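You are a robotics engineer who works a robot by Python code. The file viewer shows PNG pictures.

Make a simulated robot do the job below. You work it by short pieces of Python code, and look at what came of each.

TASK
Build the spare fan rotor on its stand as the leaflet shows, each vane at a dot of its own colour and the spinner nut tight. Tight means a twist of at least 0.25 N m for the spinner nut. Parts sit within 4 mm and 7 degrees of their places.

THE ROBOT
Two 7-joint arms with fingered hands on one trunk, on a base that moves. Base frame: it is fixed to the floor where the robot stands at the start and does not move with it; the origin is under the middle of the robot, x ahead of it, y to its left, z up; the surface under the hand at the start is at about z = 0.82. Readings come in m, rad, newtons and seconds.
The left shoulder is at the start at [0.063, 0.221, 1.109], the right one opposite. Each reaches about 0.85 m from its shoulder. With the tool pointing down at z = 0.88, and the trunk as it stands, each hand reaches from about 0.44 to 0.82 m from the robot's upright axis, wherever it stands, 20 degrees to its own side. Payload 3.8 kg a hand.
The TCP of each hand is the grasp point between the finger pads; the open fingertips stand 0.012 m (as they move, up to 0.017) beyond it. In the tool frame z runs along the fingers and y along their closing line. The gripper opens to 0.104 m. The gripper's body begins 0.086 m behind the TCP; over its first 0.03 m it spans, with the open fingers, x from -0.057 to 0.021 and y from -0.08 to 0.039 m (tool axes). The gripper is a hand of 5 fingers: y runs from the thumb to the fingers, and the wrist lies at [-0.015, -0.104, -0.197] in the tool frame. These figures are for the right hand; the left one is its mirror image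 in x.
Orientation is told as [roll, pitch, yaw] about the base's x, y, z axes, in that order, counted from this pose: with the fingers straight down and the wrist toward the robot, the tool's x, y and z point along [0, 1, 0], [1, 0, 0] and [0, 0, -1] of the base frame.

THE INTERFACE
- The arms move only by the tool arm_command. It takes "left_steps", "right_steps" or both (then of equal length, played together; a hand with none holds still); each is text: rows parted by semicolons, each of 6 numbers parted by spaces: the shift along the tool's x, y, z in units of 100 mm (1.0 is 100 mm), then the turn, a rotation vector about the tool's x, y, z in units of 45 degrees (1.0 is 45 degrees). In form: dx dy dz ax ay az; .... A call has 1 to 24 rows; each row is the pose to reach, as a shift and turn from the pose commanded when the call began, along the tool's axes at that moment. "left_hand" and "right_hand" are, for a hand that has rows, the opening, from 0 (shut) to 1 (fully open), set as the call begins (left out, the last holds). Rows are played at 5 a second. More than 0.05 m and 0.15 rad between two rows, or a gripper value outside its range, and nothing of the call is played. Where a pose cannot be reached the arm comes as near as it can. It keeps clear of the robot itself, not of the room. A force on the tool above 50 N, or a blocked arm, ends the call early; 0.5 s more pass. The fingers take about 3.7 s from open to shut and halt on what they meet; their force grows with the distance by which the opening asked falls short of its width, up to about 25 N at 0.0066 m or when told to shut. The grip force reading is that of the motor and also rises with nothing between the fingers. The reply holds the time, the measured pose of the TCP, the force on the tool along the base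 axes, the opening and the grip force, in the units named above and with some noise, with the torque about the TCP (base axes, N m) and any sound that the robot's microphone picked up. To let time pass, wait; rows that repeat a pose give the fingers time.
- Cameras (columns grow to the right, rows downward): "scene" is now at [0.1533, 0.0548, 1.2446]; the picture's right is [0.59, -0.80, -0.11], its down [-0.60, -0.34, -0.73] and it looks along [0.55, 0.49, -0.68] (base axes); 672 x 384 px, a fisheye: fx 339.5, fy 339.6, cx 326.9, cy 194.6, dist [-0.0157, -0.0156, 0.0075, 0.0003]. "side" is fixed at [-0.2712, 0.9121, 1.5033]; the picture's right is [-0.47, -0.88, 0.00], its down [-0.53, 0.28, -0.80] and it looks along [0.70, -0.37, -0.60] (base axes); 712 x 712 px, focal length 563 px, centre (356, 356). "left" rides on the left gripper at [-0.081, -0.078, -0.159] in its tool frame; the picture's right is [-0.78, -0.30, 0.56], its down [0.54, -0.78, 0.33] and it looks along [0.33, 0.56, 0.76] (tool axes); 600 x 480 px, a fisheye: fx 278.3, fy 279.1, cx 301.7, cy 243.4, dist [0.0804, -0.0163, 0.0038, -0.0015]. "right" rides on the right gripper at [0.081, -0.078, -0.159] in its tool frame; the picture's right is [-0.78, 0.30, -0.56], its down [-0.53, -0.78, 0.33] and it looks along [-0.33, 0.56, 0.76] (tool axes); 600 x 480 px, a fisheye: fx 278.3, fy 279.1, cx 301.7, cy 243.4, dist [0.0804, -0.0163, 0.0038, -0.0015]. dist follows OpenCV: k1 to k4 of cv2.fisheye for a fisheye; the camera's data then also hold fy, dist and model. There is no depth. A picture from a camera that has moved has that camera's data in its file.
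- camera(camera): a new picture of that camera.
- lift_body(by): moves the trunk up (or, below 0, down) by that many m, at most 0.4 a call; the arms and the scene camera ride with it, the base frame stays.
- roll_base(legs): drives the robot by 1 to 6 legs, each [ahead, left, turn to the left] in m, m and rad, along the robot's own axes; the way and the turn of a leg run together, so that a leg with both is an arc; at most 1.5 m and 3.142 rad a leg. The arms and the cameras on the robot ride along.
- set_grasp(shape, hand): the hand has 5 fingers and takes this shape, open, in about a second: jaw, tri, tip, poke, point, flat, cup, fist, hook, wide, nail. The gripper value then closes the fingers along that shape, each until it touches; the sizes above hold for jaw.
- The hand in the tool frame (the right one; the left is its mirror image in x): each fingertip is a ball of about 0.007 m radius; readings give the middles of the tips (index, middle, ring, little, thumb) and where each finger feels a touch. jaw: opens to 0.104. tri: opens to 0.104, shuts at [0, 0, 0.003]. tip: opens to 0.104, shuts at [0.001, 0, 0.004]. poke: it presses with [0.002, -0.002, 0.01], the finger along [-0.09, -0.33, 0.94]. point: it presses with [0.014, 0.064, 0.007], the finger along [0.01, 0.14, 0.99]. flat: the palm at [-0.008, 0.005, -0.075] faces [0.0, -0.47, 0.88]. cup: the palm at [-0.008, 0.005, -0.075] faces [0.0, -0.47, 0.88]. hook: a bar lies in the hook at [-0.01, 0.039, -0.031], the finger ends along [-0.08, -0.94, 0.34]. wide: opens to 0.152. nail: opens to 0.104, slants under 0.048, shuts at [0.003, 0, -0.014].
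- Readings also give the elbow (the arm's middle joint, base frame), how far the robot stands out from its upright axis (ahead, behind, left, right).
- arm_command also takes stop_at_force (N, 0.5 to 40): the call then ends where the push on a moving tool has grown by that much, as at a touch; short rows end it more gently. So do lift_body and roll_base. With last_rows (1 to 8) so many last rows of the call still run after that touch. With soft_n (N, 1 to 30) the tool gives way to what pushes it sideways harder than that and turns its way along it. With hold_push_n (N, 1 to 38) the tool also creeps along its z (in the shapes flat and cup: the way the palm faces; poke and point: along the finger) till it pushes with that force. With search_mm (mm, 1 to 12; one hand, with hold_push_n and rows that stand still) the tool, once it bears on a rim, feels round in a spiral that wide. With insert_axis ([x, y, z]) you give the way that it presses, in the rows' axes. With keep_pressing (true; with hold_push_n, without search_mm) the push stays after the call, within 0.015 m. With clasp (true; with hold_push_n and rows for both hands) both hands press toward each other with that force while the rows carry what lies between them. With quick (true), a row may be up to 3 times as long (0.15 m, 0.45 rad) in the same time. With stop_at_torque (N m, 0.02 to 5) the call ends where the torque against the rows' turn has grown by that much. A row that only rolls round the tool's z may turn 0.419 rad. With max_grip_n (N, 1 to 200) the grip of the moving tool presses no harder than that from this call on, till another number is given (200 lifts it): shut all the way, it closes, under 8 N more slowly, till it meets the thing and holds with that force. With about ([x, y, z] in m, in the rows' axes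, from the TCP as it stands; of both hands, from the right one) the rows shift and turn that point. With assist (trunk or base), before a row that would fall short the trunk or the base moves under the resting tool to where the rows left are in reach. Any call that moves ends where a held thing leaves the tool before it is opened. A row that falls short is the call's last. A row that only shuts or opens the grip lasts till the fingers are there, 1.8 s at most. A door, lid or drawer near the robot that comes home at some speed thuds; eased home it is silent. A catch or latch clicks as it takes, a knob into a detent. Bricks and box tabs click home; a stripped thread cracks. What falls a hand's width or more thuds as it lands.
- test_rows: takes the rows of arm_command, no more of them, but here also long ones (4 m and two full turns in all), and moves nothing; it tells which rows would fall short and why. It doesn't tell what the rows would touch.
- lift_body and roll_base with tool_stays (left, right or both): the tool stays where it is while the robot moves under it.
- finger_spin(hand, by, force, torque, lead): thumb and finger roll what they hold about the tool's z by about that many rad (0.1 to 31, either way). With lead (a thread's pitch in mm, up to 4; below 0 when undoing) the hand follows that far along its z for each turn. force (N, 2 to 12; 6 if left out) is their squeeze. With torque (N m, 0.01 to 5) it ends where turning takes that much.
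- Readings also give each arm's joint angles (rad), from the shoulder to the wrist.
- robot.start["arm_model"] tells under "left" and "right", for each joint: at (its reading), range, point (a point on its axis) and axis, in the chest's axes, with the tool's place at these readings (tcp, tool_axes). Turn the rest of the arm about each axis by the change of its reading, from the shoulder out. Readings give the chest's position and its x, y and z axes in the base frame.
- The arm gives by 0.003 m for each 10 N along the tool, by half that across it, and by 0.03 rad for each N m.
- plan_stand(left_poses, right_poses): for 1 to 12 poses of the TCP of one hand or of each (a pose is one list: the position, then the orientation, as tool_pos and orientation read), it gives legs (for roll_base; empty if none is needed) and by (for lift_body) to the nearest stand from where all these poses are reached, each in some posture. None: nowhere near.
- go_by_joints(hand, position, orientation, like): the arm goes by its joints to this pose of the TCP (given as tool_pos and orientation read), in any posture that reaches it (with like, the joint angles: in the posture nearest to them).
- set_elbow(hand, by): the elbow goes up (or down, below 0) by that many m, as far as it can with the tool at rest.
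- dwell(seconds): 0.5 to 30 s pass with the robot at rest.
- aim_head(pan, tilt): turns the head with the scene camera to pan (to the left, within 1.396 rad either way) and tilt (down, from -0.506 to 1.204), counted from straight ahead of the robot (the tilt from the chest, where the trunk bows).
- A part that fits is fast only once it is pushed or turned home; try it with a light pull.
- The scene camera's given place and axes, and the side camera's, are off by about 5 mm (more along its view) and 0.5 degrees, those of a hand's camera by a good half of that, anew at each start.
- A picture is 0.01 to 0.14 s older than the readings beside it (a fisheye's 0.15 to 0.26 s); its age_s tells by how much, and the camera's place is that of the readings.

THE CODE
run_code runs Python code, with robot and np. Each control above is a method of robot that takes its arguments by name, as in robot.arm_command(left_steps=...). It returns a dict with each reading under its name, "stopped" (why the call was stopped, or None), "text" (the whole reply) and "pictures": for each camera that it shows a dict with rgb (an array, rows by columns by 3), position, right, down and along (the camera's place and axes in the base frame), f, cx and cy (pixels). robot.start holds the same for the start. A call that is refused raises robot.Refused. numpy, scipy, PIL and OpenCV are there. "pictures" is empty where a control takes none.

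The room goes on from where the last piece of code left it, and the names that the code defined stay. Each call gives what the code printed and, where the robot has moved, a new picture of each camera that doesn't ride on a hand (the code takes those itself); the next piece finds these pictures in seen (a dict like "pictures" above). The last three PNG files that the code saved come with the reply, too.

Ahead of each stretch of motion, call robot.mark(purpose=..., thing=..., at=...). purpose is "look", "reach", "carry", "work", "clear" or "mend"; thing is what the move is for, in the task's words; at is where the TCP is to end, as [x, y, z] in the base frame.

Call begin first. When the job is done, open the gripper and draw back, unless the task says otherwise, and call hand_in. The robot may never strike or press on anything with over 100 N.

Request:
begin()

```text
The code runs in /workdir/runs/start0.
t: 0.0
left_tool_pos: [0.3371, 0.4969, 1.0897]
left_orientation: [-0.001, 0.002, 0.002]
left_force: [-0.3, 0.3, -0.1]
left_ft_torque: [-0.01, -0.03, 0.02]
left_opening: 0.1038
left_finger_force: 0.0
left_shape: jaw
left_fingertips: [[-0.0048, 0.0581, 0.0034], [0.0106, 0.06, 0.0039], [0.0284, 0.0608, -0.0003], [0.0426, 0.0574, -0.0195], [-0.0005, -0.0594, 0.0016]]
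left_joint angles: [0.119, 1.108, 1.086, 2.018, 1.375, -1.995, 0.033]
left_elbow: [0.0723, 0.4965, 1.0001]
right_tool_pos: [0.5867, 0.0119, 1.1161]
right_orientation: [-0.002, -0.002, 0.001]
right_force: [-0.7, -0.2, -0.3]
right_ft_torque: [0.04, 0.02, -0.02]
right_opening: 0.1038
right_finger_force: 0.1
right_shape: jaw
right_fingertips: [[0.0059, 0.0581, 0.0032], [-0.0104, 0.0588, 0.0048], [-0.027, 0.0588, -0.0003], [-0.0429, 0.0568, -0.0188], [-0.0003, -0.0592, 0.002]]
right_joint angles: [1.957, 0.26, -1.225, 1.391, -2.037, 1.693, -2.117]
right_elbow: [0.3421, -0.2676, 1.1768]
trunk travel left (down, up): [-0.19, 0.266]
robot x, y, heading: [-0.0016, -0.0007, 0.0]
stands out: [0.663, 0.316, 0.561, 0.344]
chest position: [0.0242, 0.0003, 1.1149]
chest axes: [[0.9827, 0.0, -0.1852], [0.0, 1.0, -0.0001], [0.1852, 0.0001, 0.9827]]
head pan, tilt: [0.641, 0.6]
at 0 s; pictures: scene, side
```

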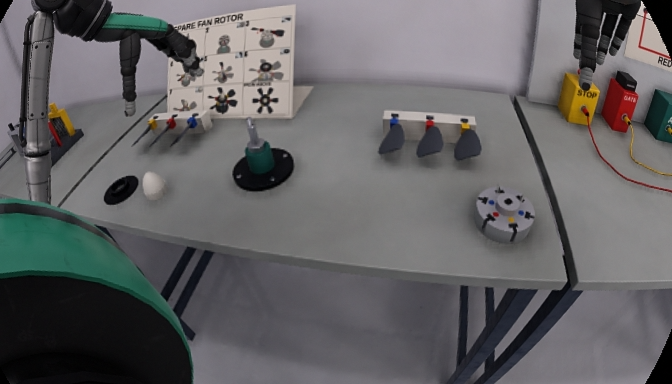

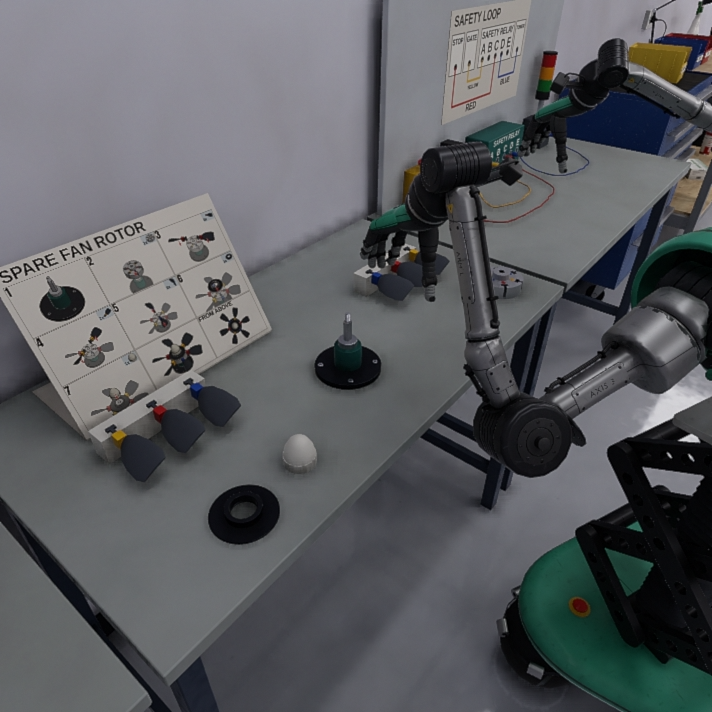

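```python
from PIL import Image
import cv2, json
print(robot.start.keys())
print(robot.start['arm_model'])
P={}
for c in ['scene','side','left','right']:
    r=robot.camera(camera=c)
    P[c]=r['pictures'][c]
    print(c,{k:v for k,v in P[c].items() if k!='rgb'})
    Image.fromarray(P[c]['rgb']).save(f'{c}0.png')
def crop(p,box,s,name):
    im=Image.fromarray(p['rgb'] if isinstance(p,dict) else p).crop(box)
    im=im.resize((int(im.width*s),int(im.height*s)),Image.BICUBIC); im.save(name)
crop(P['side'],(0,180,290,500),4,'a.png')
Image.fromarray(P['left']['rgb']).resize((1200,960),Image.BICUBIC).save('b.png')
Image.fromarray(P['right']['rgb']).resize((1200,960),Image.BICUBIC).save('c.png')
```

```text
dict_keys(['stopped', 'text', 't', 'left_tool_pos', 'left_orientation', 'left_force', 'left_ft_torque', 'left_opening', 'left_finger_force', 'left_shape', 'left_fingertips', 'left_joint angles', 'left_elbow', 'right_tool_pos', 'right_orientation', 'right_force', 'right_ft_torque', 'right_opening', 'right_finger_force', 'right_shape', 'right_fingertips', 'right_joint angles', 'right_elbow', 'trunk travel left (down, up)', 'robot x, y, heading', 'stands out', 'chest position', 'chest axes', 'head pan, tilt', 'pictures', 'arm_model'])
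{'left': {'at': [0.11938, 1.10828, 1.08525, 2.01708, 1.37532, -1.99404, 0.03316], 'range': [[-1.15192, 2.96706], [-0.40143, 2.56563], [-2.56563, 2.56563], [0.03491, 2.51327], [-2.86234, 2.86234], [-2.00713, 2.00713], [-3.00197, 3.00197]], 'point': [[0.0397, 0.1519, 0.0002], [0.0397, 0.221, 0.0002], [0.0443, 0.2994, -0.0386], [0.0661, 0.494, -0.1042], [0.1048, 0.5197, -0.0055], [0.1738, 0.5129, 0.2064], [0.2145, 0.5129, 0.1694]], 'axis': [[0.0, -1.0, -0.0001], [0.9929, 0.0, 0.1194], [-0.0532, -0.895, 0.443], [0.928, -0.2082, -0.3091], [-0.3097, 0.0304, -0.9503], [-0.0231, -0.9994, -0.0244], [-0.7394, 0.0006, 0.6732]], 'slides': [False, False, False, False, False, False, False], 'tcp': [0.313, 0.4978, 0.0319], 'tool_axes': [[0.0008, 1.0, -0.0001], [0.9827, -0.0007, 0.1854], [0.1854, -0.0002, -0.9827]]}, 'right': {'at': [1.95721, 0.26058, -1.22592, 1.39015, -2.03628, 1.69384, -2.11656], 'range': [[-1.15192, 2.96706], [-0.40143, 2.56563], [-2.56563, 2.56563], [0.03491, 2.51327], [-2.86234, 2.86234], [-2.00713, 2.00713], [-3.00197, 3.00197]], 'point': [[0.0397, -0.1522, 0.0002], [0.0397, -0.2212, 0.0002], [0.1181, -0.2438, 0.0321], [0.3039, -0.2696, 0.1186], [0.3563, -0.1929, 0.1757], [0.4134, -0.0037, 0.2791], [0.4541, -0.0037, 0.242]], 'axis': [[0.0, -1.0, -0.0001], [0.3771, 0.0001, -0.9262], [0.8949, -0.2577, 0.3644], [-0.4356, -0.3269, 0.8387], [0.2561, 0.8482, 0.4636], [-0.5756, 0.5191, -0.6318], [0.7393, 0.0002, -0.6734]], 'slides': [False, False, False, False, False, False, False], 'tcp': [0.5526, 0.0113, 0.1046], 'tool_axes': [[-0.0001, 1.0, 0.0002], [0.9827, 0.0, 0.1852], [0.1852, 0.0002, -0.9827]]}}
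scene {'position': array([0.1533, 0.0548, 1.2446]), 'right': array([ 0.5875, -0.8016, -0.1106]), 'down': array([-0.5978, -0.3379, -0.7269]), 'along': array([ 0.5454,  0.4932, -0.6777]), 'f': 339.5, 'cx': 326.9, 'cy': 194.6, 'fy': 339.6, 'dist': array([-0.0157, -0.0156,  0.0075,  0.0003]), 'model': 'fisheye', 'age_s': 0.18}
side {'position': array([-0.2712,  0.9121,  1.5033]), 'right': array([-0.4683, -0.8836,  0.    ]), 'down': array([-0.5331,  0.2826, -0.7975]), 'along': array([ 0.7046, -0.3735, -0.6034]), 'f': 563.0, 'cx': 356.0, 'cy': 356.0, 'age_s': 0.069}
left {'position': array([0.2586, 0.4177, 1.2473]), 'right': array([-0.2969, -0.7764, -0.5559]), 'down': array([-0.7766,  0.5351, -0.3326]), 'along': array([ 0.5557,  0.333 , -0.7618]), 'f': 278.3, 'cx': 301.7, 'cy': 243.4, 'fy': 279.1, 'dist': array([ 0.0804, -0.0163,  0.0038, -0.0015]), 'model': 'fisheye', 'age_s': 0.199}
right {'position': array([0.5079, 0.0903, 1.2757]), 'right': array([ 0.2949, -0.7757,  0.558 ]), 'down': array([-0.7771, -0.5344, -0.3324]), 'along': array([ 0.5561, -0.3355, -0.7603]), 'f': 278.3, 'cx': 301.7, 'cy': 243.4, 'fy': 279.1, 'dist': array([ 0.0804, -0.0163,  0.0038, -0.0015]), 'model': 'fisheye', 'age_s': 0.227}
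at 0 s; pictures: a.png, b.png, c.png
```

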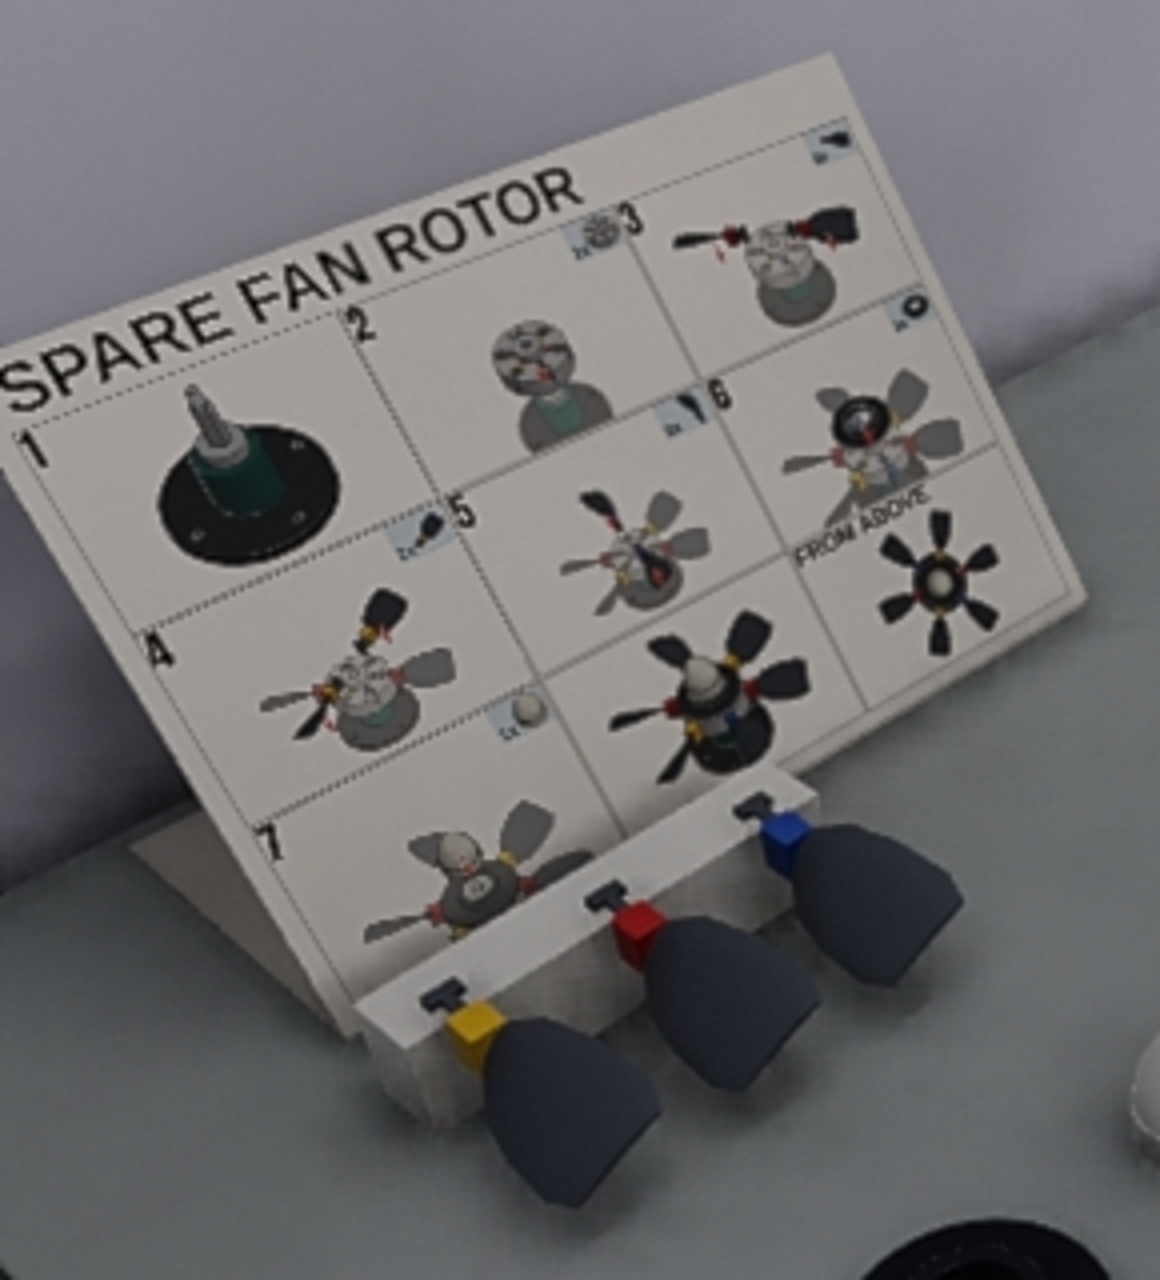

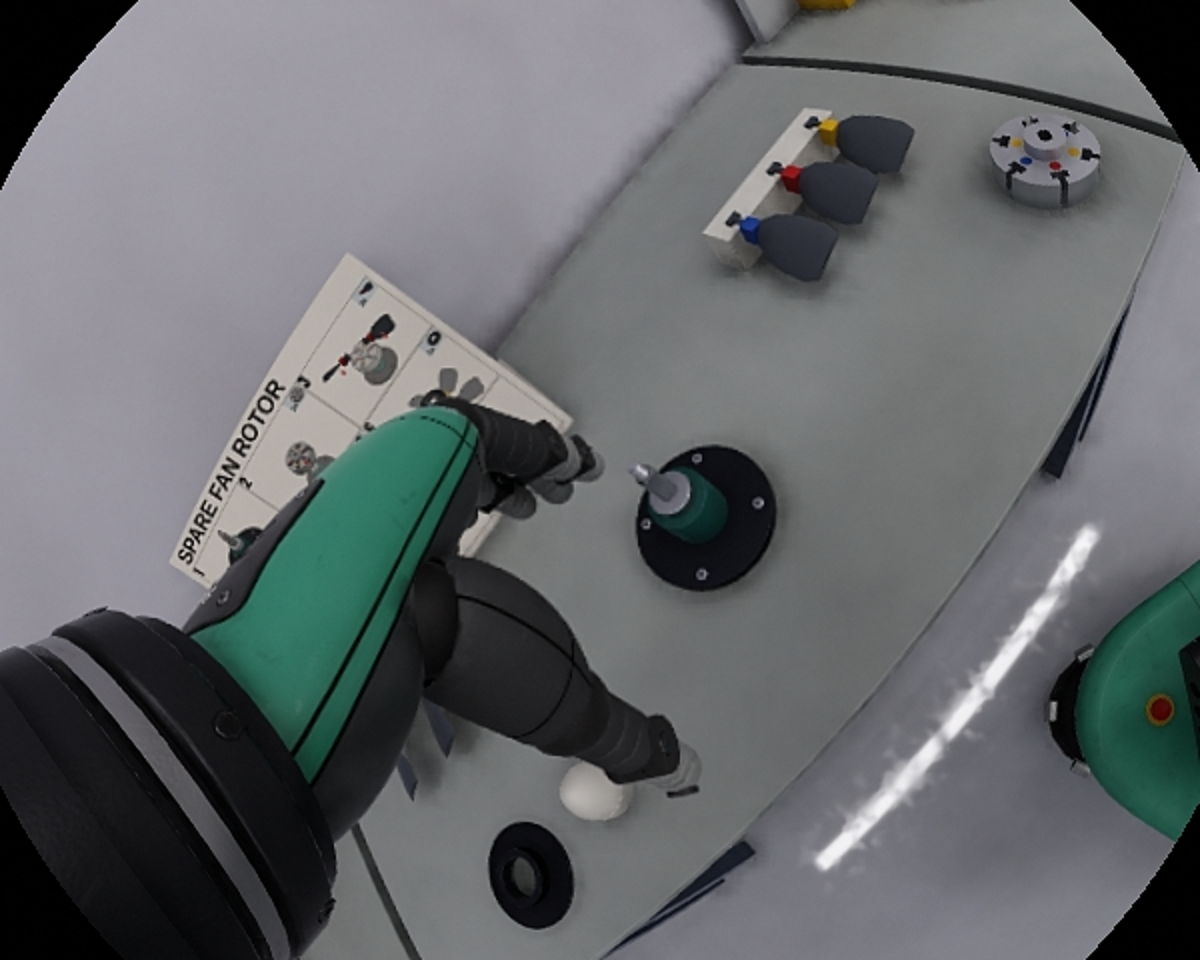

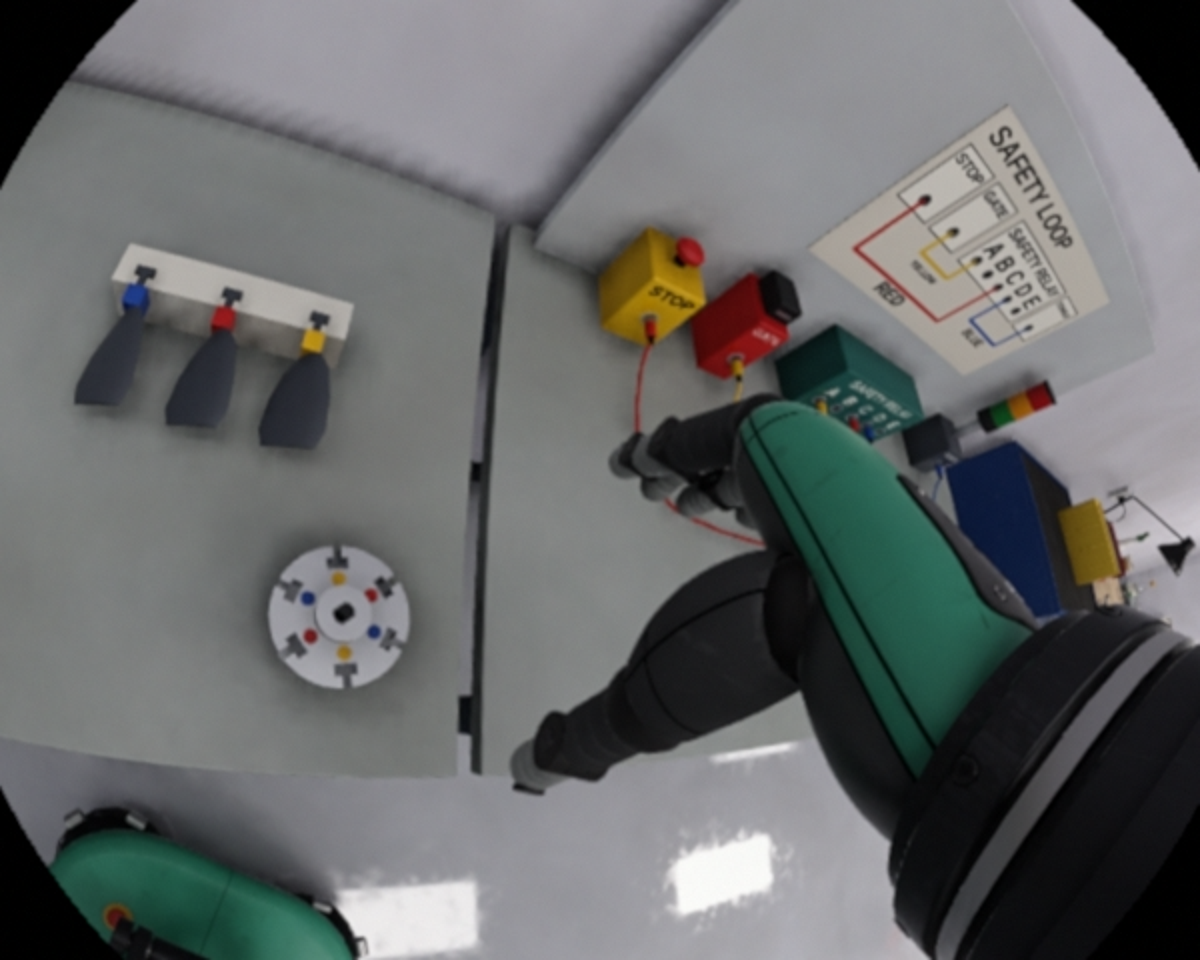

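```python
def shot(c,n=6):
    ps=[robot.camera(camera=c)['pictures'][c] for _ in range(n)]
    p=dict(ps[-1]); p['rgb']=np.mean([q['rgb'].astype(float) for q in ps],0).round().astype(np.uint8)
    for k in ['position','right','down','along']: p[k]=np.mean([q[k] for q in ps],0)
    return p
P={c:shot(c) for c in ['scene','side','left','right']}
def gam(a,g=0.7): return (255*(a/255.)**g).astype(np.uint8)
def montage(items,name,size=480,cols=3,g=0.75):
    rows=(len(items)+cols-1)//cols
    M=Image.new('RGB',(size*min(cols,len(items)),size*rows))
    for i,(p,cx,cy,h) in enumerate(items):
        im=Image.fromarray(gam(p['rgb'],g)).crop((cx-h,cy-h,cx+h,cy+h)).resize((size,size),Image.BICUBIC)
        M.paste(im,((i%cols)*size,(i//cols)*size))
    M.save(name)
montage([(P['right'],170,308,40),(P['left'],522,80,40),(P['scene'],505,213,40),(P['side'],348,350,40),(P['left'],350,258,40),(P['scene'],262,152,40)],'a.png')
montage([(P['side'],244,513,40),(P['side'],300,453,40),(P['left'],270,430,40),(P['scene'],135,187,40),(P['side'],135,455,40),(P['right'],150,185,40)],'b.png')
crop(P['scene'],(160,0,310,130),8,'c.png')
print(robot.camera(camera='side')['text'])
```

```text
taken
at 0 s; pictures: a.png, b.png, c.png
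```

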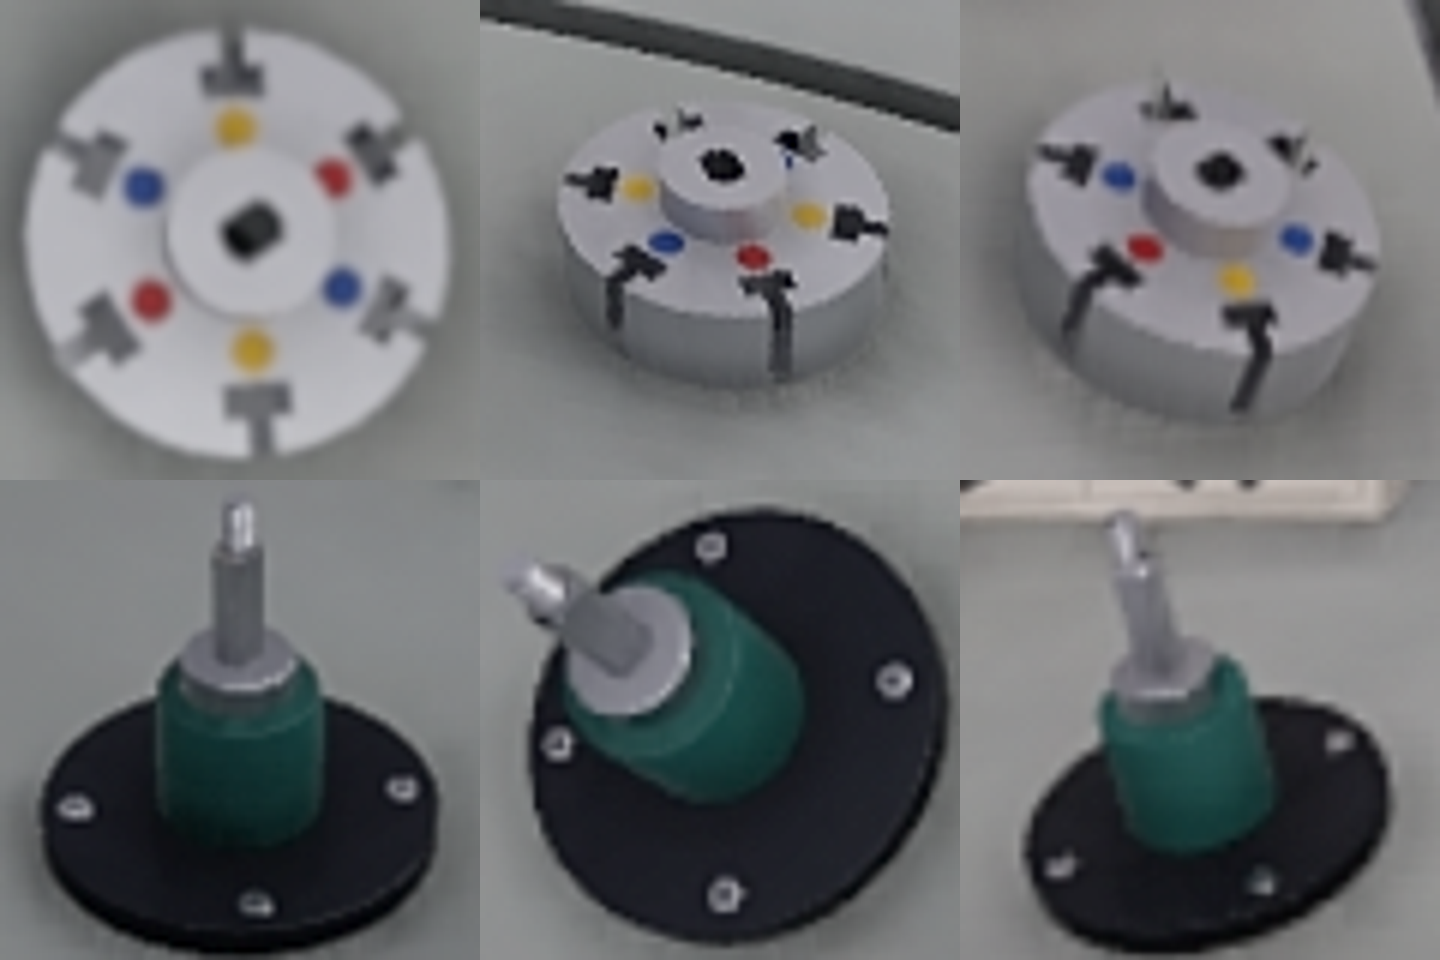

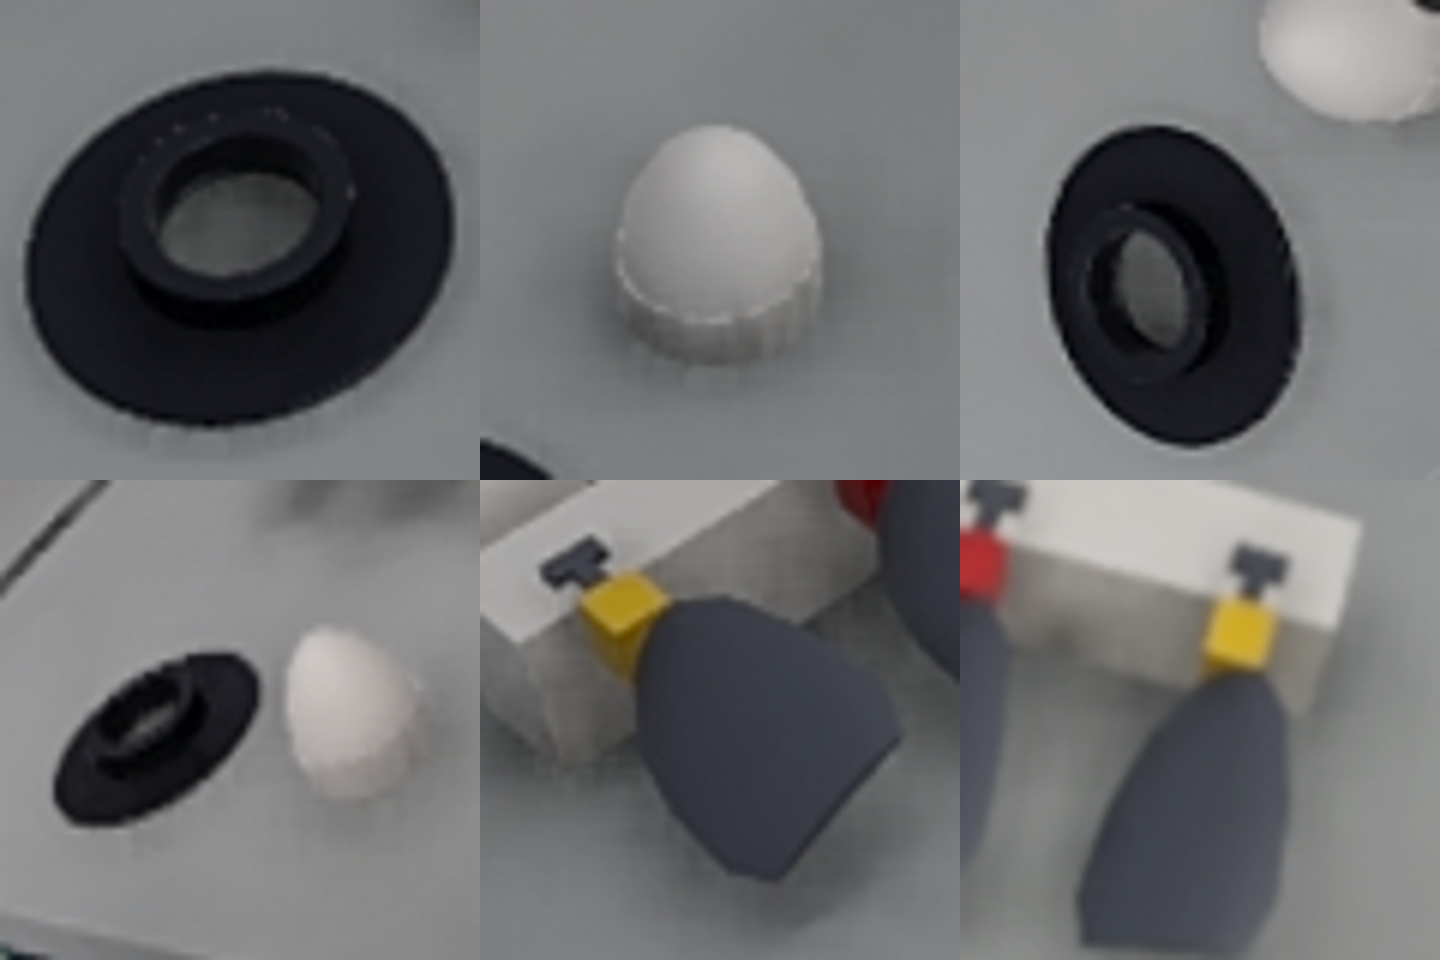

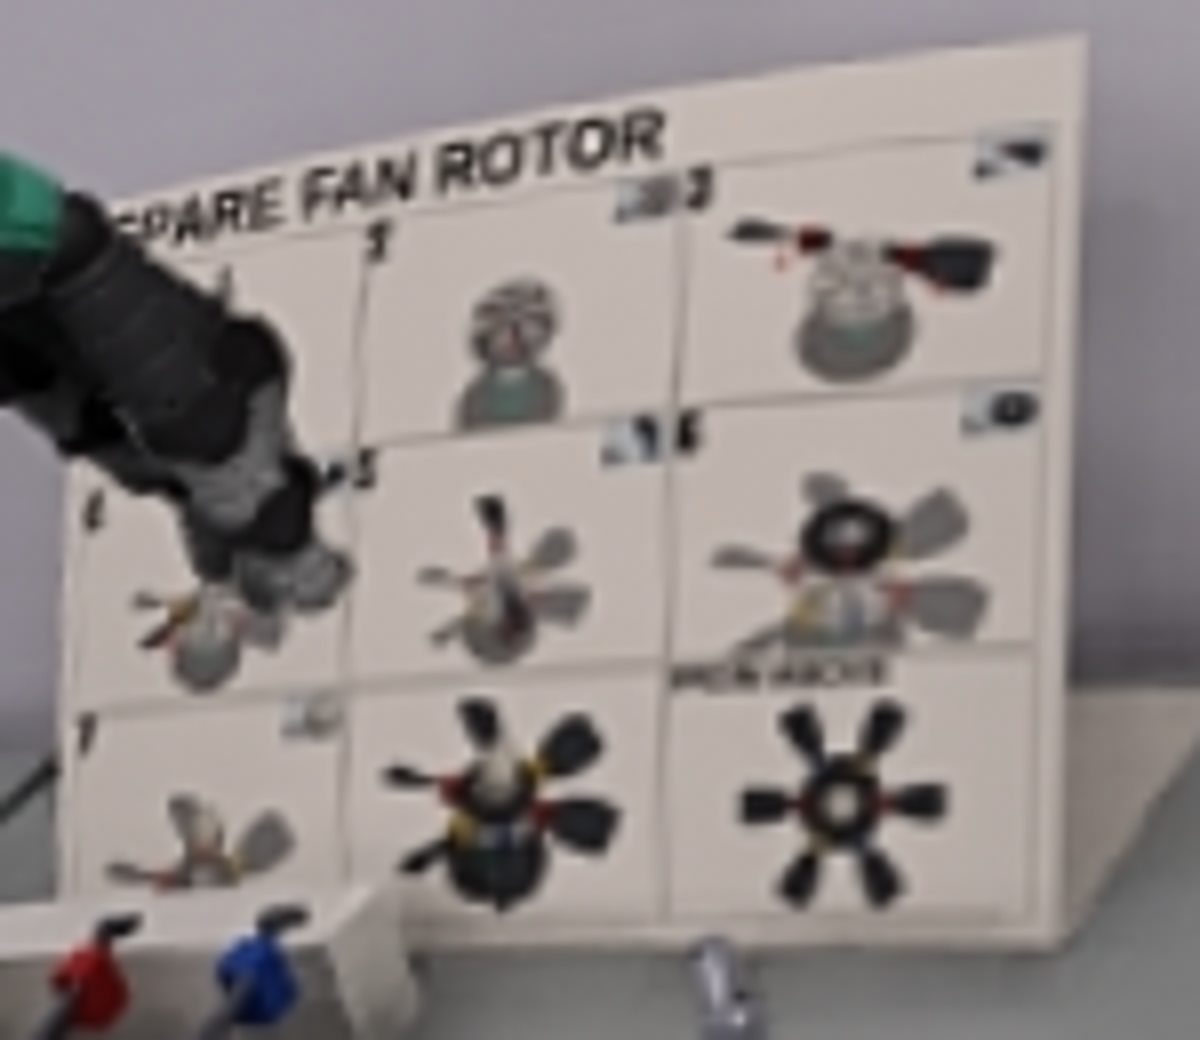

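```python
from scipy.spatial.transform import Rotation as Rot
from scipy.optimize import least_squares
from PIL import ImageDraw
np.set_printoptions(precision=4,suppress=True,linewidth=160)
def camR(p):
    M=np.array([p['right'],p['down'],p['along']]).T
    U,_,V=np.linalg.svd(M); return U@V
def proj(p,X):
    X=np.asarray(X,float); c=(X-p['position'])@camR(p)
    if p.get('model')=='fisheye':
        r=np.hypot(c[...,0],c[...,1]); th=np.arctan2(r,c[...,2]); k=p['dist']
        td=th*(1+k[0]*th**2+k[1]*th**4+k[2]*th**6+k[3]*th**8); s=td/np.maximum(r,1e-12)
        return np.stack([p['f']*c[...,0]*s+p['cx'],p['fy']*c[...,1]*s+p['cy']],-1)
    return np.stack([p['f']*c[...,0]/c[...,2]+p['cx'],p['f']*c[...,1]/c[...,2]+p['cy']],-1)
def ray(p,uv):
    x=(uv[0]-p['cx'])/p['f']; y=(uv[1]-p['cy'])/p.get('fy',p['f'])
    if p.get('model')=='fisheye':
        td=np.hypot(x,y); th=td;k=p['dist']
        for _ in range(30): th=td/(1+k[0]*th**2+k[1]*th**4+k[2]*th**6+k[3]*th**8)
        d=np.array([x/td*np.sin(th),y/td*np.sin(th),np.cos(th)])
    else: d=np.array([x,y,1.]); d/=np.linalg.norm(d)
    return camR(p)@d
def onz(p,uv,z):
    d=ray(p,uv); return p['position']+d*(z-p['position'][2])/d[2]
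def tri(obs):
    A=np.zeros((3,3));b=np.zeros(3)
    for p,uv in obs:
        d=ray(p,uv);M=np.eye(3)-np.outer(d,d);A+=M;b+=M@p['position']
    X=np.linalg.solve(A,b)
    return X,[np.round(proj(p,X)-uv,1) for p,uv in obs]
def m2p(cx,cy,h,x,y,size=480): return np.array([cx-h+(x%size)*2*h/size-0.5,cy-h+(y%size)*2*h/size-0.5])
def ortho(p,c,z,half,n=600,g=0.75):
    # top view: image up = +x, image left = +y
    t=(np.arange(n)+.5)/n*2*half-half
    V,U=np.meshgrid(t,t,indexing='ij')
    X=np.stack([c[0]-V,c[1]-U,np.full_like(U,z)],-1)
    uv=proj(p,X).astype(np.float32)
    return gam(cv2.remap(p['rgb'],uv[...,0],uv[...,1],cv2.INTER_CUBIC),g)
print('hub bore',tri([(P['right'],m2p(170,308,40,252,231)),(P['left'],m2p(522,80,40,722,165)),(P['scene'],m2p(505,213,40,1220,171))]))
print('hub red dot',tri([(P['right'],m2p(170,308,40,151,301)),(P['left'],m2p(522,80,40,753,257)),(P['scene'],m2p(505,213,40,1145,248))]))
print('hub yel dot',tri([(P['right'],m2p(170,308,40,253,350)),(P['left'],m2p(522,80,40,809,216)),(P['scene'],m2p(505,213,40,1237,281))]))
print('hub blue dot',tri([(P['right'],m2p(170,308,40,144,187)),(P['left'],m2p(522,80,40,666,242)),(P['scene'],m2p(505,213,40,1119,177))]))
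print('shaft top',tri([(P['side'],m2p(348,350,40,238,503)),(P['left'],m2p(350,258,40,522,573)),(P['scene'],m2p(262,152,40,1122,520))]))
print('shaft shoulder',tri([(P['side'],m2p(348,350,40,240,658)),(P['left'],m2p(350,258,40,629,651)),(P['scene'],m2p(262,152,40,1161,669))]))
for c,b,pts in [('side',(348,350,40),[(76,807),(256,904),(403,788)]),('left',(350,258,40),[(711,546),(894,680),(725,894),(558,744)]),('scene',(262,152,40),[(1060,865),(1262,883),(1339,740)])]:
    print(c,[onz(P[c],m2p(*b,*q),0.828) for q in pts])
ims=[ortho(P[c],(0.42,0.48),0.85,0.5,700) for c in ['scene','side','left','right']]
Image.fromarray(np.vstack([np.hstack(ims[:2]),np.hstack(ims[2:])])).save('a.png')
```

```text
hub bore (array([0.5885, 0.0617, 0.8639]), [array([0.7, 0.7]), array([-1.2, -2.5]), array([-2. ,  2.3])])
hub red dot (array([0.5643, 0.0744, 0.8496]), [array([0.6, 0.5]), array([-1.1, -2.6]), array([-2.1,  2.3])])
hub yel dot (array([0.5657, 0.0468, 0.8492]), [array([0.8, 0.8]), array([-1.2, -2.6]), array([-2.2,  2.3])])
hub blue dot (array([0.5874, 0.089 , 0.8496]), [array([0.6, 0.6]), array([-1.1, -2.5]), array([-2. ,  2.2])])
shaft top (array([0.4855, 0.5244, 0.9494]), [array([2.2, 3.1]), array([-3.8, -4. ]), array([-0.9,  0.3])])
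shaft shoulder (array([0.4851, 0.5247, 0.8932]), [array([2.1, 2.8]), array([-2.7, -3.2]), array([-0.8, -0.2])])
side [array([0.5273, 0.568 , 0.828 ]), array([0.456 , 0.5391, 0.828 ]), array([0.4863, 0.4691, 0.828 ])]
left [array([0.5329, 0.5049, 0.828 ]), array([0.4625, 0.476 , 0.828 ]), array([0.4339, 0.546 , 0.828 ]), array([0.504, 0.575, 0.828])]
scene [array([0.4432, 0.5545, 0.828 ]), array([0.4715, 0.4817, 0.828 ]), array([0.5443, 0.5118, 0.828 ])]
at 0 s; pictures: a.png
```

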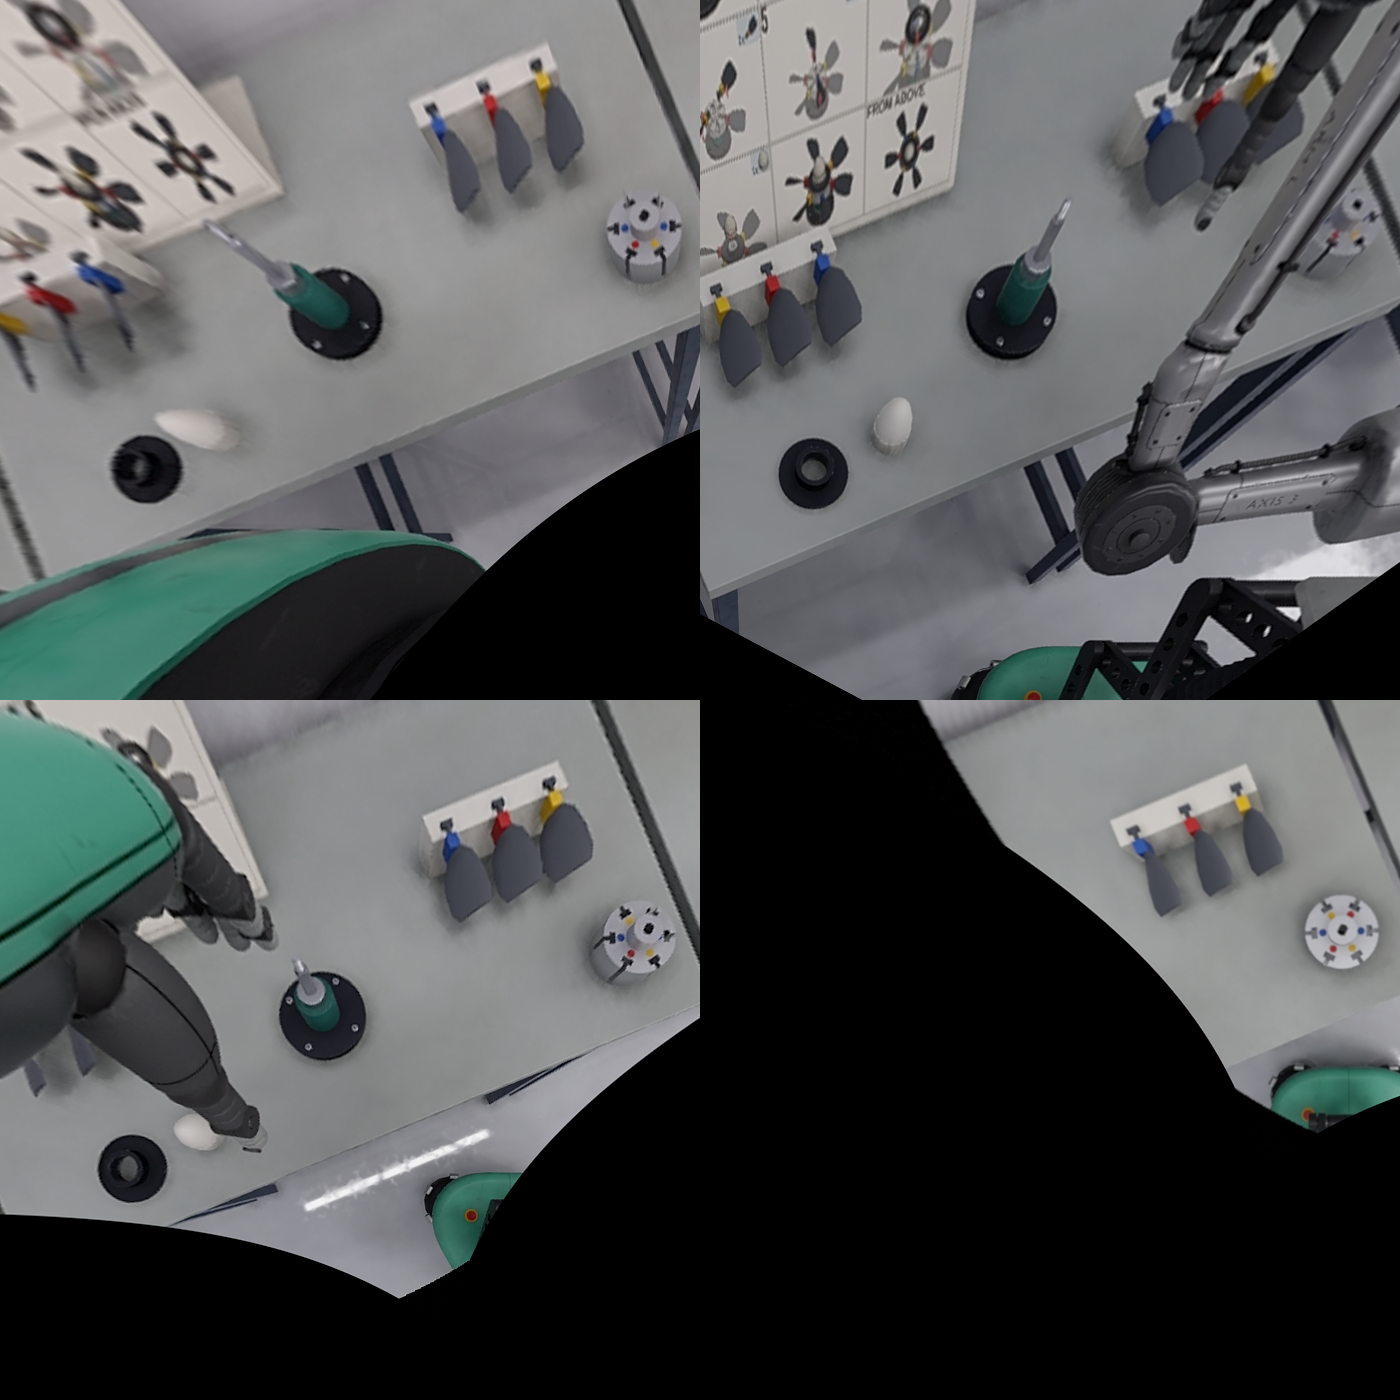

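```python
AM=robot.start['arm_model']
R0=np.array([[0,1,0],[1,0,0],[0,0,-1.]]).T
def Rori(o): return Rot.from_euler('xyz',o).as_matrix()@R0
def oriR(R): return Rot.from_matrix(R@R0.T).as_euler('xyz')
def rod(a,t):
    K=np.array([[0,-a[2],a[1]],[a[2],0,-a[0]],[-a[1],a[0],0]]); return np.eye(3)+np.sin(t)*K+(1-np.cos(t))*K@K
AMn={h:dict(at=np.array(m['at']),pt=np.array(m['point']),ax=np.array(m['axis'])/np.linalg.norm(m['axis'],axis=1)[:,None],tcp=np.array(m['tcp']),R=np.array(m['tool_axes']).T,rng=np.array(m['range'])) for h,m in AM.items()}
def fk(h,q,full=False):
    m=AMn[h];R=np.eye(3);t=np.zeros(3);pts=[];axs=[]
    for i in range(7):
        pts.append(R@m['pt'][i]+t);axs.append(R@m['ax'][i])
        Ri=rod(m['ax'][i],q[i]-m['at'][i]); t=t+R@(m['pt'][i]-Ri@m['pt'][i]); R=R@Ri
    p=R@m['tcp']+t
    if full: return p,R@m['R'],np.array(pts),np.array(axs)
    return p,R@m['R']
Cc=np.array(robot.start['chest axes']).T; Cp=np.array(robot.start['chest position'])
for h in ['left','right']:
    p,R,pts,axs=fk(h,robot.start[h+'_joint angles'],True); print(Cc@p+Cp,oriR(Cc@R)); print((pts-p)@R); print(axs@R)
TH=np.radians(21.7); U=np.array([np.cos(TH),np.sin(TH),0]); V=np.array([-np.sin(TH),np.cos(TH),0]); Z=np.array([0,0,1.])
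S0=np.array([0.485,0.524,0])
def T(u,v,z): return S0+u*U+v*V+z*Z
def pose(u,v,z,yaw): return list(map(float,T(u,v,z)))+[0,0,float(TH+np.radians(yaw))]
rp=[pose(.14,-.25,.87,90),pose(.14,-.33,.87,90),pose(.14,-.41,.87,90),pose(0,.06,.92,0),pose(-.052,.03,.92,60),pose(.052,.03,.92,-60),pose(0,0,.94,0)]
lp=[pose(.14,.25,.87,-90),pose(.14,.33,.87,-90),pose(.14,.41,.87,-90),pose(0,-.06,.92,0),pose(-.052,-.03,.92,-60),pose(.052,-.03,.92,60),pose(0,0,.95,0),pose(-.105,.355,.835,0),pose(-.10,.245,.835,0)]
r=robot.plan_stand(left_poses=lp,right_poses=rp); print(r)
ims=[ortho(P[c],onz(P[c],m2p(*b),0.893),0.893,0.03,450) for c,b in [('side',(348,350,40,240,658)),('left',(350,258,40,629,651)),('scene',(262,152,40,1161,669))]]
Image.fromarray(np.hstack(ims)).save('a.png')
```

```text
[0.3374 0.4981 1.0882] [ 0.0005  0.0003 -0.0006]
[[-0.3461 -0.274  -0.0196]
 [-0.277  -0.274  -0.0196]
 [-0.1986 -0.2767  0.0195]
 [-0.004  -0.2676  0.0881]
 [ 0.0217 -0.2114 -0.0017]
 [ 0.015  -0.1045 -0.1973]
 [ 0.015  -0.0713 -0.1534]]
[[-1.      0.0006 -0.0005]
 [ 0.0006  0.9978  0.0667]
 [-0.8946  0.0304 -0.446 ]
 [-0.2077  0.8552  0.475 ]
 [ 0.0301 -0.4797  0.8769]
 [-0.9995 -0.0264  0.0198]
 [-0.0001 -0.6018 -0.7987]]
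[0.5864 0.0122 1.1157] [ 0.0007 -0.0014  0.002 ]
[[-0.163  -0.5235  0.0071]
 [-0.232  -0.5237  0.007 ]
 [-0.2548 -0.4407 -0.0097]
 [-0.2808 -0.2421 -0.06  ]
 [-0.2041 -0.1799 -0.1064]
 [-0.015  -0.1045 -0.1973]
 [-0.015  -0.0713 -0.1533]]
[[-1.     -0.002  -0.0007]
 [-0.0011  0.1975  0.9803]
 [-0.2589  0.9468 -0.1911]
 [-0.3265 -0.2719 -0.9052]
 [ 0.8481  0.3384 -0.4076]
 [ 0.5194 -0.6825  0.5142]
 [-0.      0.6018  0.7987]]
{'stopped': None, 'text': 'legs: None\nby: None', 'legs': None, 'by': None, 'pictures': {}}
at 0 s; pictures: scene, side, a.png
```

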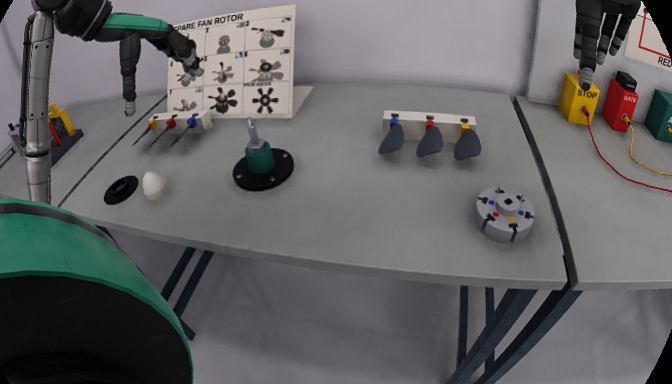

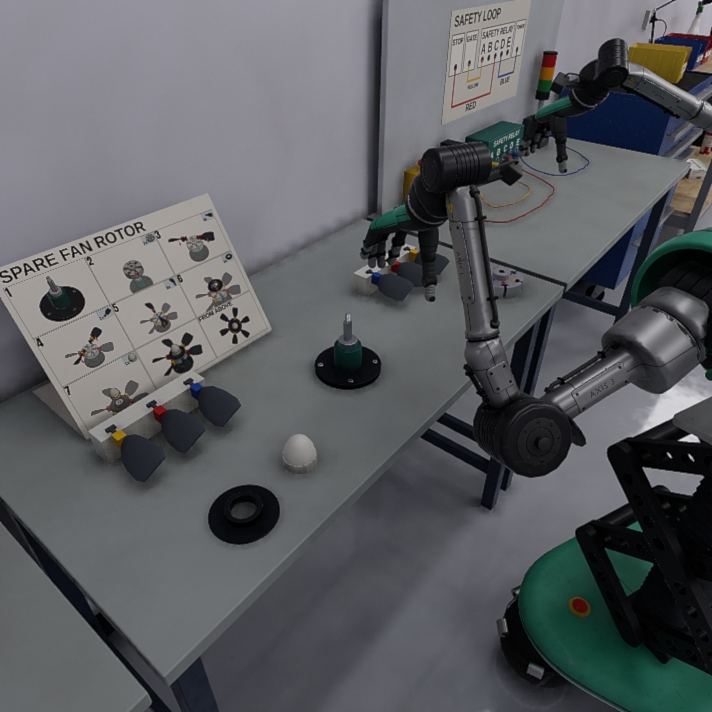

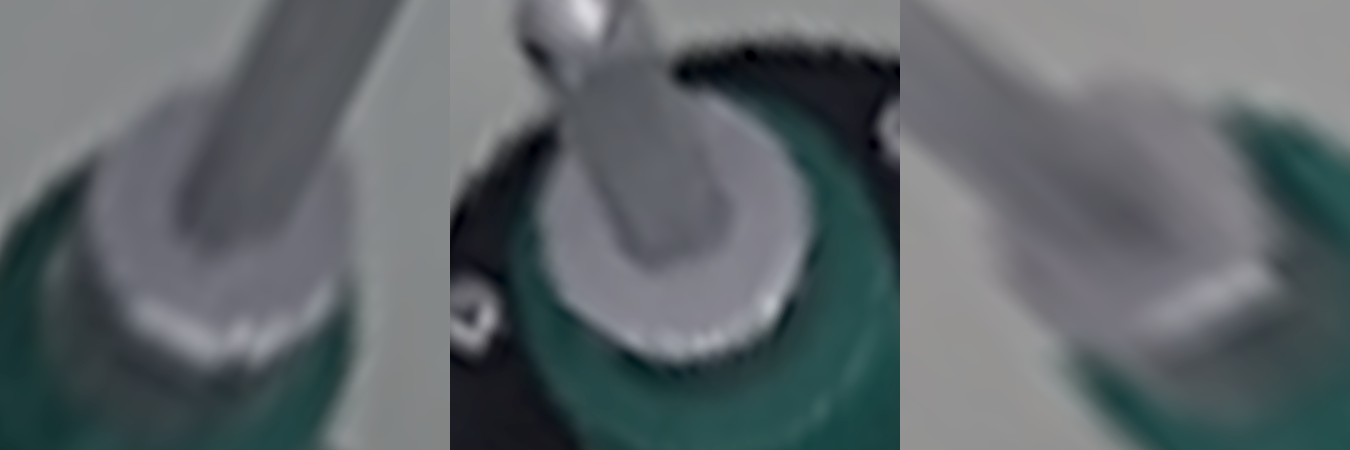

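```python
import time
def ik(h,p,R,q0,it=60,marg=0.03):
    m=AMn[h];lo=m['rng'][:,0]+marg;hi=m['rng'][:,1]-marg;q=np.clip(np.array(q0,float),lo,hi)
    for _ in range(it):
        pp,RR,pts,axs=fk(h,q,True)
        e=np.r_[p-pp,0.3*Rot.from_matrix(R@RR.T).as_rotvec()]
        if np.linalg.norm(e)<2e-4: return q,True
        J=np.vstack([np.cross(axs,pp-pts).T,0.3*axs.T]); free=np.ones(7,bool)
        for k in range(3):
            Jf=J*free; dq=Jf.T@np.linalg.solve(Jf@Jf.T+1e-4*np.eye(6),e)
            bad=((q<=lo+1e-6)&(dq<0))|((q>=hi-1e-6)&(dq>0))
            if not bad.any(): break
            free&=~bad
        dq*=min(1,0.4/max(1e-9,np.abs(dq).max())); q=np.clip(q+dq,lo,hi)
    return q,False
def tochest(ps,base,dz=0):
    Rb=rod(Z,base[2]); C=Rb@Cc; c=np.array([base[0],base[1],0])+Rb@(Cp+[0.0016,0.0007,dz])
    return C.T@(np.array(ps[:3])-c),C.T@Rori(ps[3:])
def basefor(u,v,a=0): p=T(u,v,0); return (p[0],p[1],TH+np.radians(a))
rng=np.random.default_rng(0)
def anyik(h,ps,base,dz=0,n=10):
    p,R=tochest(ps,base,dz); m=AMn[h]
    for i in range(n):
        q,ok=ik(h,p,R,rng.uniform(m['rng'][:,0],m['rng'][:,1])*0.7,it=40)
        if ok: return q
t0=time.time()
for u,dz in [(-.64,0),(-.56,0),(-.5,0),(-.56,0.12),(-.5,.12)]:
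    b=basefor(u,0)
    print(u,dz,[int(anyik('right',ps,b,dz) is not None) for ps in rp],[int(anyik('left',ps,b,dz) is not None) for ps in lp],
      [y for y in range(-120,241,30) if anyik('right',pose(-.06*np.sin(np.radians(y)),.06*np.cos(np.radians(y)),.92,y),b,dz) is not None])
print(time.time()-t0)
for nm,a,b in [('r',None,rp),('l',lp,None),('l7',lp[:7],None),('both-60',lp[:5],rp[:5]),('both',lp[:7],rp)]:
    kw={}
    if a: kw['left_poses']=a
    if b: kw['right_poses']=b
    print(nm,robot.plan_stand(**kw)['text'])
```

```text
-0.64 0 [0, 0, 0, 1, 1, 0, 1] [0, 0, 0, 1, 1, 0, 1, 1, 1] [-30, 0, 30, 60, 90, 120]
-0.56 0 [0, 0, 0, 1, 1, 1, 1] [0, 0, 0, 1, 1, 0, 1, 1, 1] [-60, -30, 0, 30, 60, 90, 120, 150]
-0.5 0 [1, 0, 0, 1, 1, 1, 1] [1, 0, 0, 1, 1, 0, 1, 1, 0] [-120, -90, -60, -30, 0, 30, 60, 90, 120, 150, 180, 210, 240]
-0.56 0.12 [0, 0, 0, 1, 1, 1, 1] [0, 0, 0, 1, 1, 1, 1, 1, 1] [-60, -30, 0, 30, 60, 90, 120, 150]
-0.5 0.12 [0, 0, 0, 1, 1, 1, 1] [0, 0, 0, 1, 1, 1, 1, 1, 1] [-120, -90, -60, -30, 0, 30, 60, 90, 120, 150, 180, 210, 240]
5.818579435348511
r legs: [[0.15, 0.3, 0.0], [0.0, 0.0, 0.524]]
by: 0.0
l legs: [[0.0, 0.525, 0.0], [0.0, 0.0, -0.524]]
by: 0.2
l7 legs: [[0.075, 0.45, 0.0]]
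by: 0.0
both-60 legs: [[0.075, 0.375, 0.0], [0.0, 0.0, 0.524]]
by: -0.1
both legs: None
by: None
at 0 s; pictures: scene, side
```

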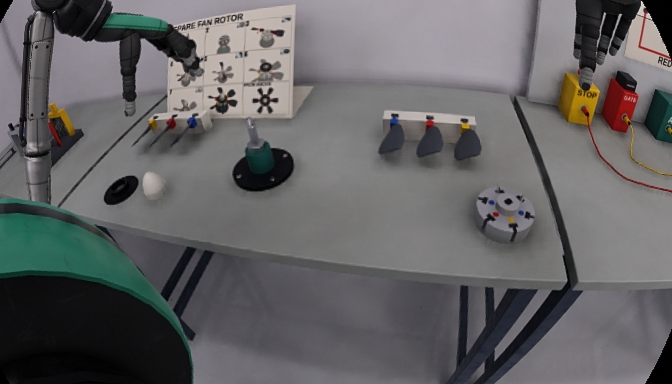

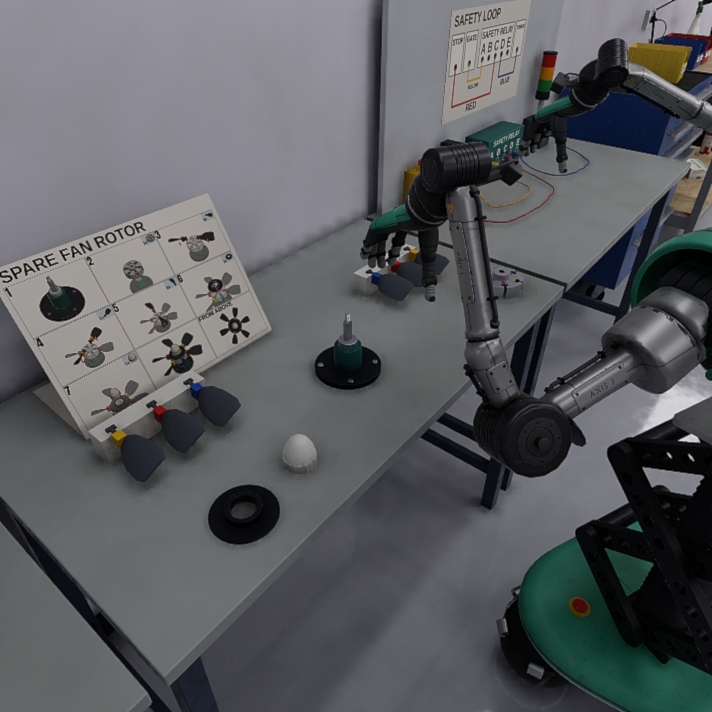

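```python
def ony(p,uv,y):
    d=ray(p,uv); return p['position']+d*(y-p['position'][1])/d[1]
for uv in [(577,530),(608,445),(673,420),(636,280)]: print(uv,ony(P['side'],uv,0.1),ony(P['side'],uv,0.15))
print('base front',onz(P['side'],(520,590),0.2),onz(P['side'],(500,630),0.1))
def toT(X): d=np.asarray(X)-S0; return np.array([d@U,d@V,d[...,2]]).T
for c,uv in [('side',(168,680)),('side',(563,290)),('scene',(565,281)),('scene',(200,243)),('right',(228,388))]: print(c,toT(onz(P[c],uv,0.82)))
print('legs',toT(onz(P['side'],(488,507),0)))
montage([(P['right'],108,170,75),(P['left'],405,95,60),(P['scene'],430,135,60),(P['side'],165,425,85)],'a.png',size=720,cols=2)
```

```text
(577, 530) [0.1856 0.1    0.413 ] [0.1574 0.15   0.4801]
(608, 445) [0.1893 0.1    0.6854] [0.161  0.15   0.7358]
(673, 420) [0.097  0.1    0.8314] [0.0743 0.15   0.8728]
(636, 280) [0.2476 0.1    1.0303] [0.2156 0.15   1.0594]
base front [0.212  0.1963 0.2   ] [0.1893 0.2583 0.1   ]
side [-0.2079  0.5587  0.82  ]
side [-0.1808 -0.5653  0.82  ]
scene [-0.1908 -0.5764  0.82  ]
scene [-0.2035  0.0429  0.82  ]
right [-0.1908 -0.5735  0.82  ]
legs [-0.1303 -0.5299 -0.    ]
at 0 s; pictures: a.png
```

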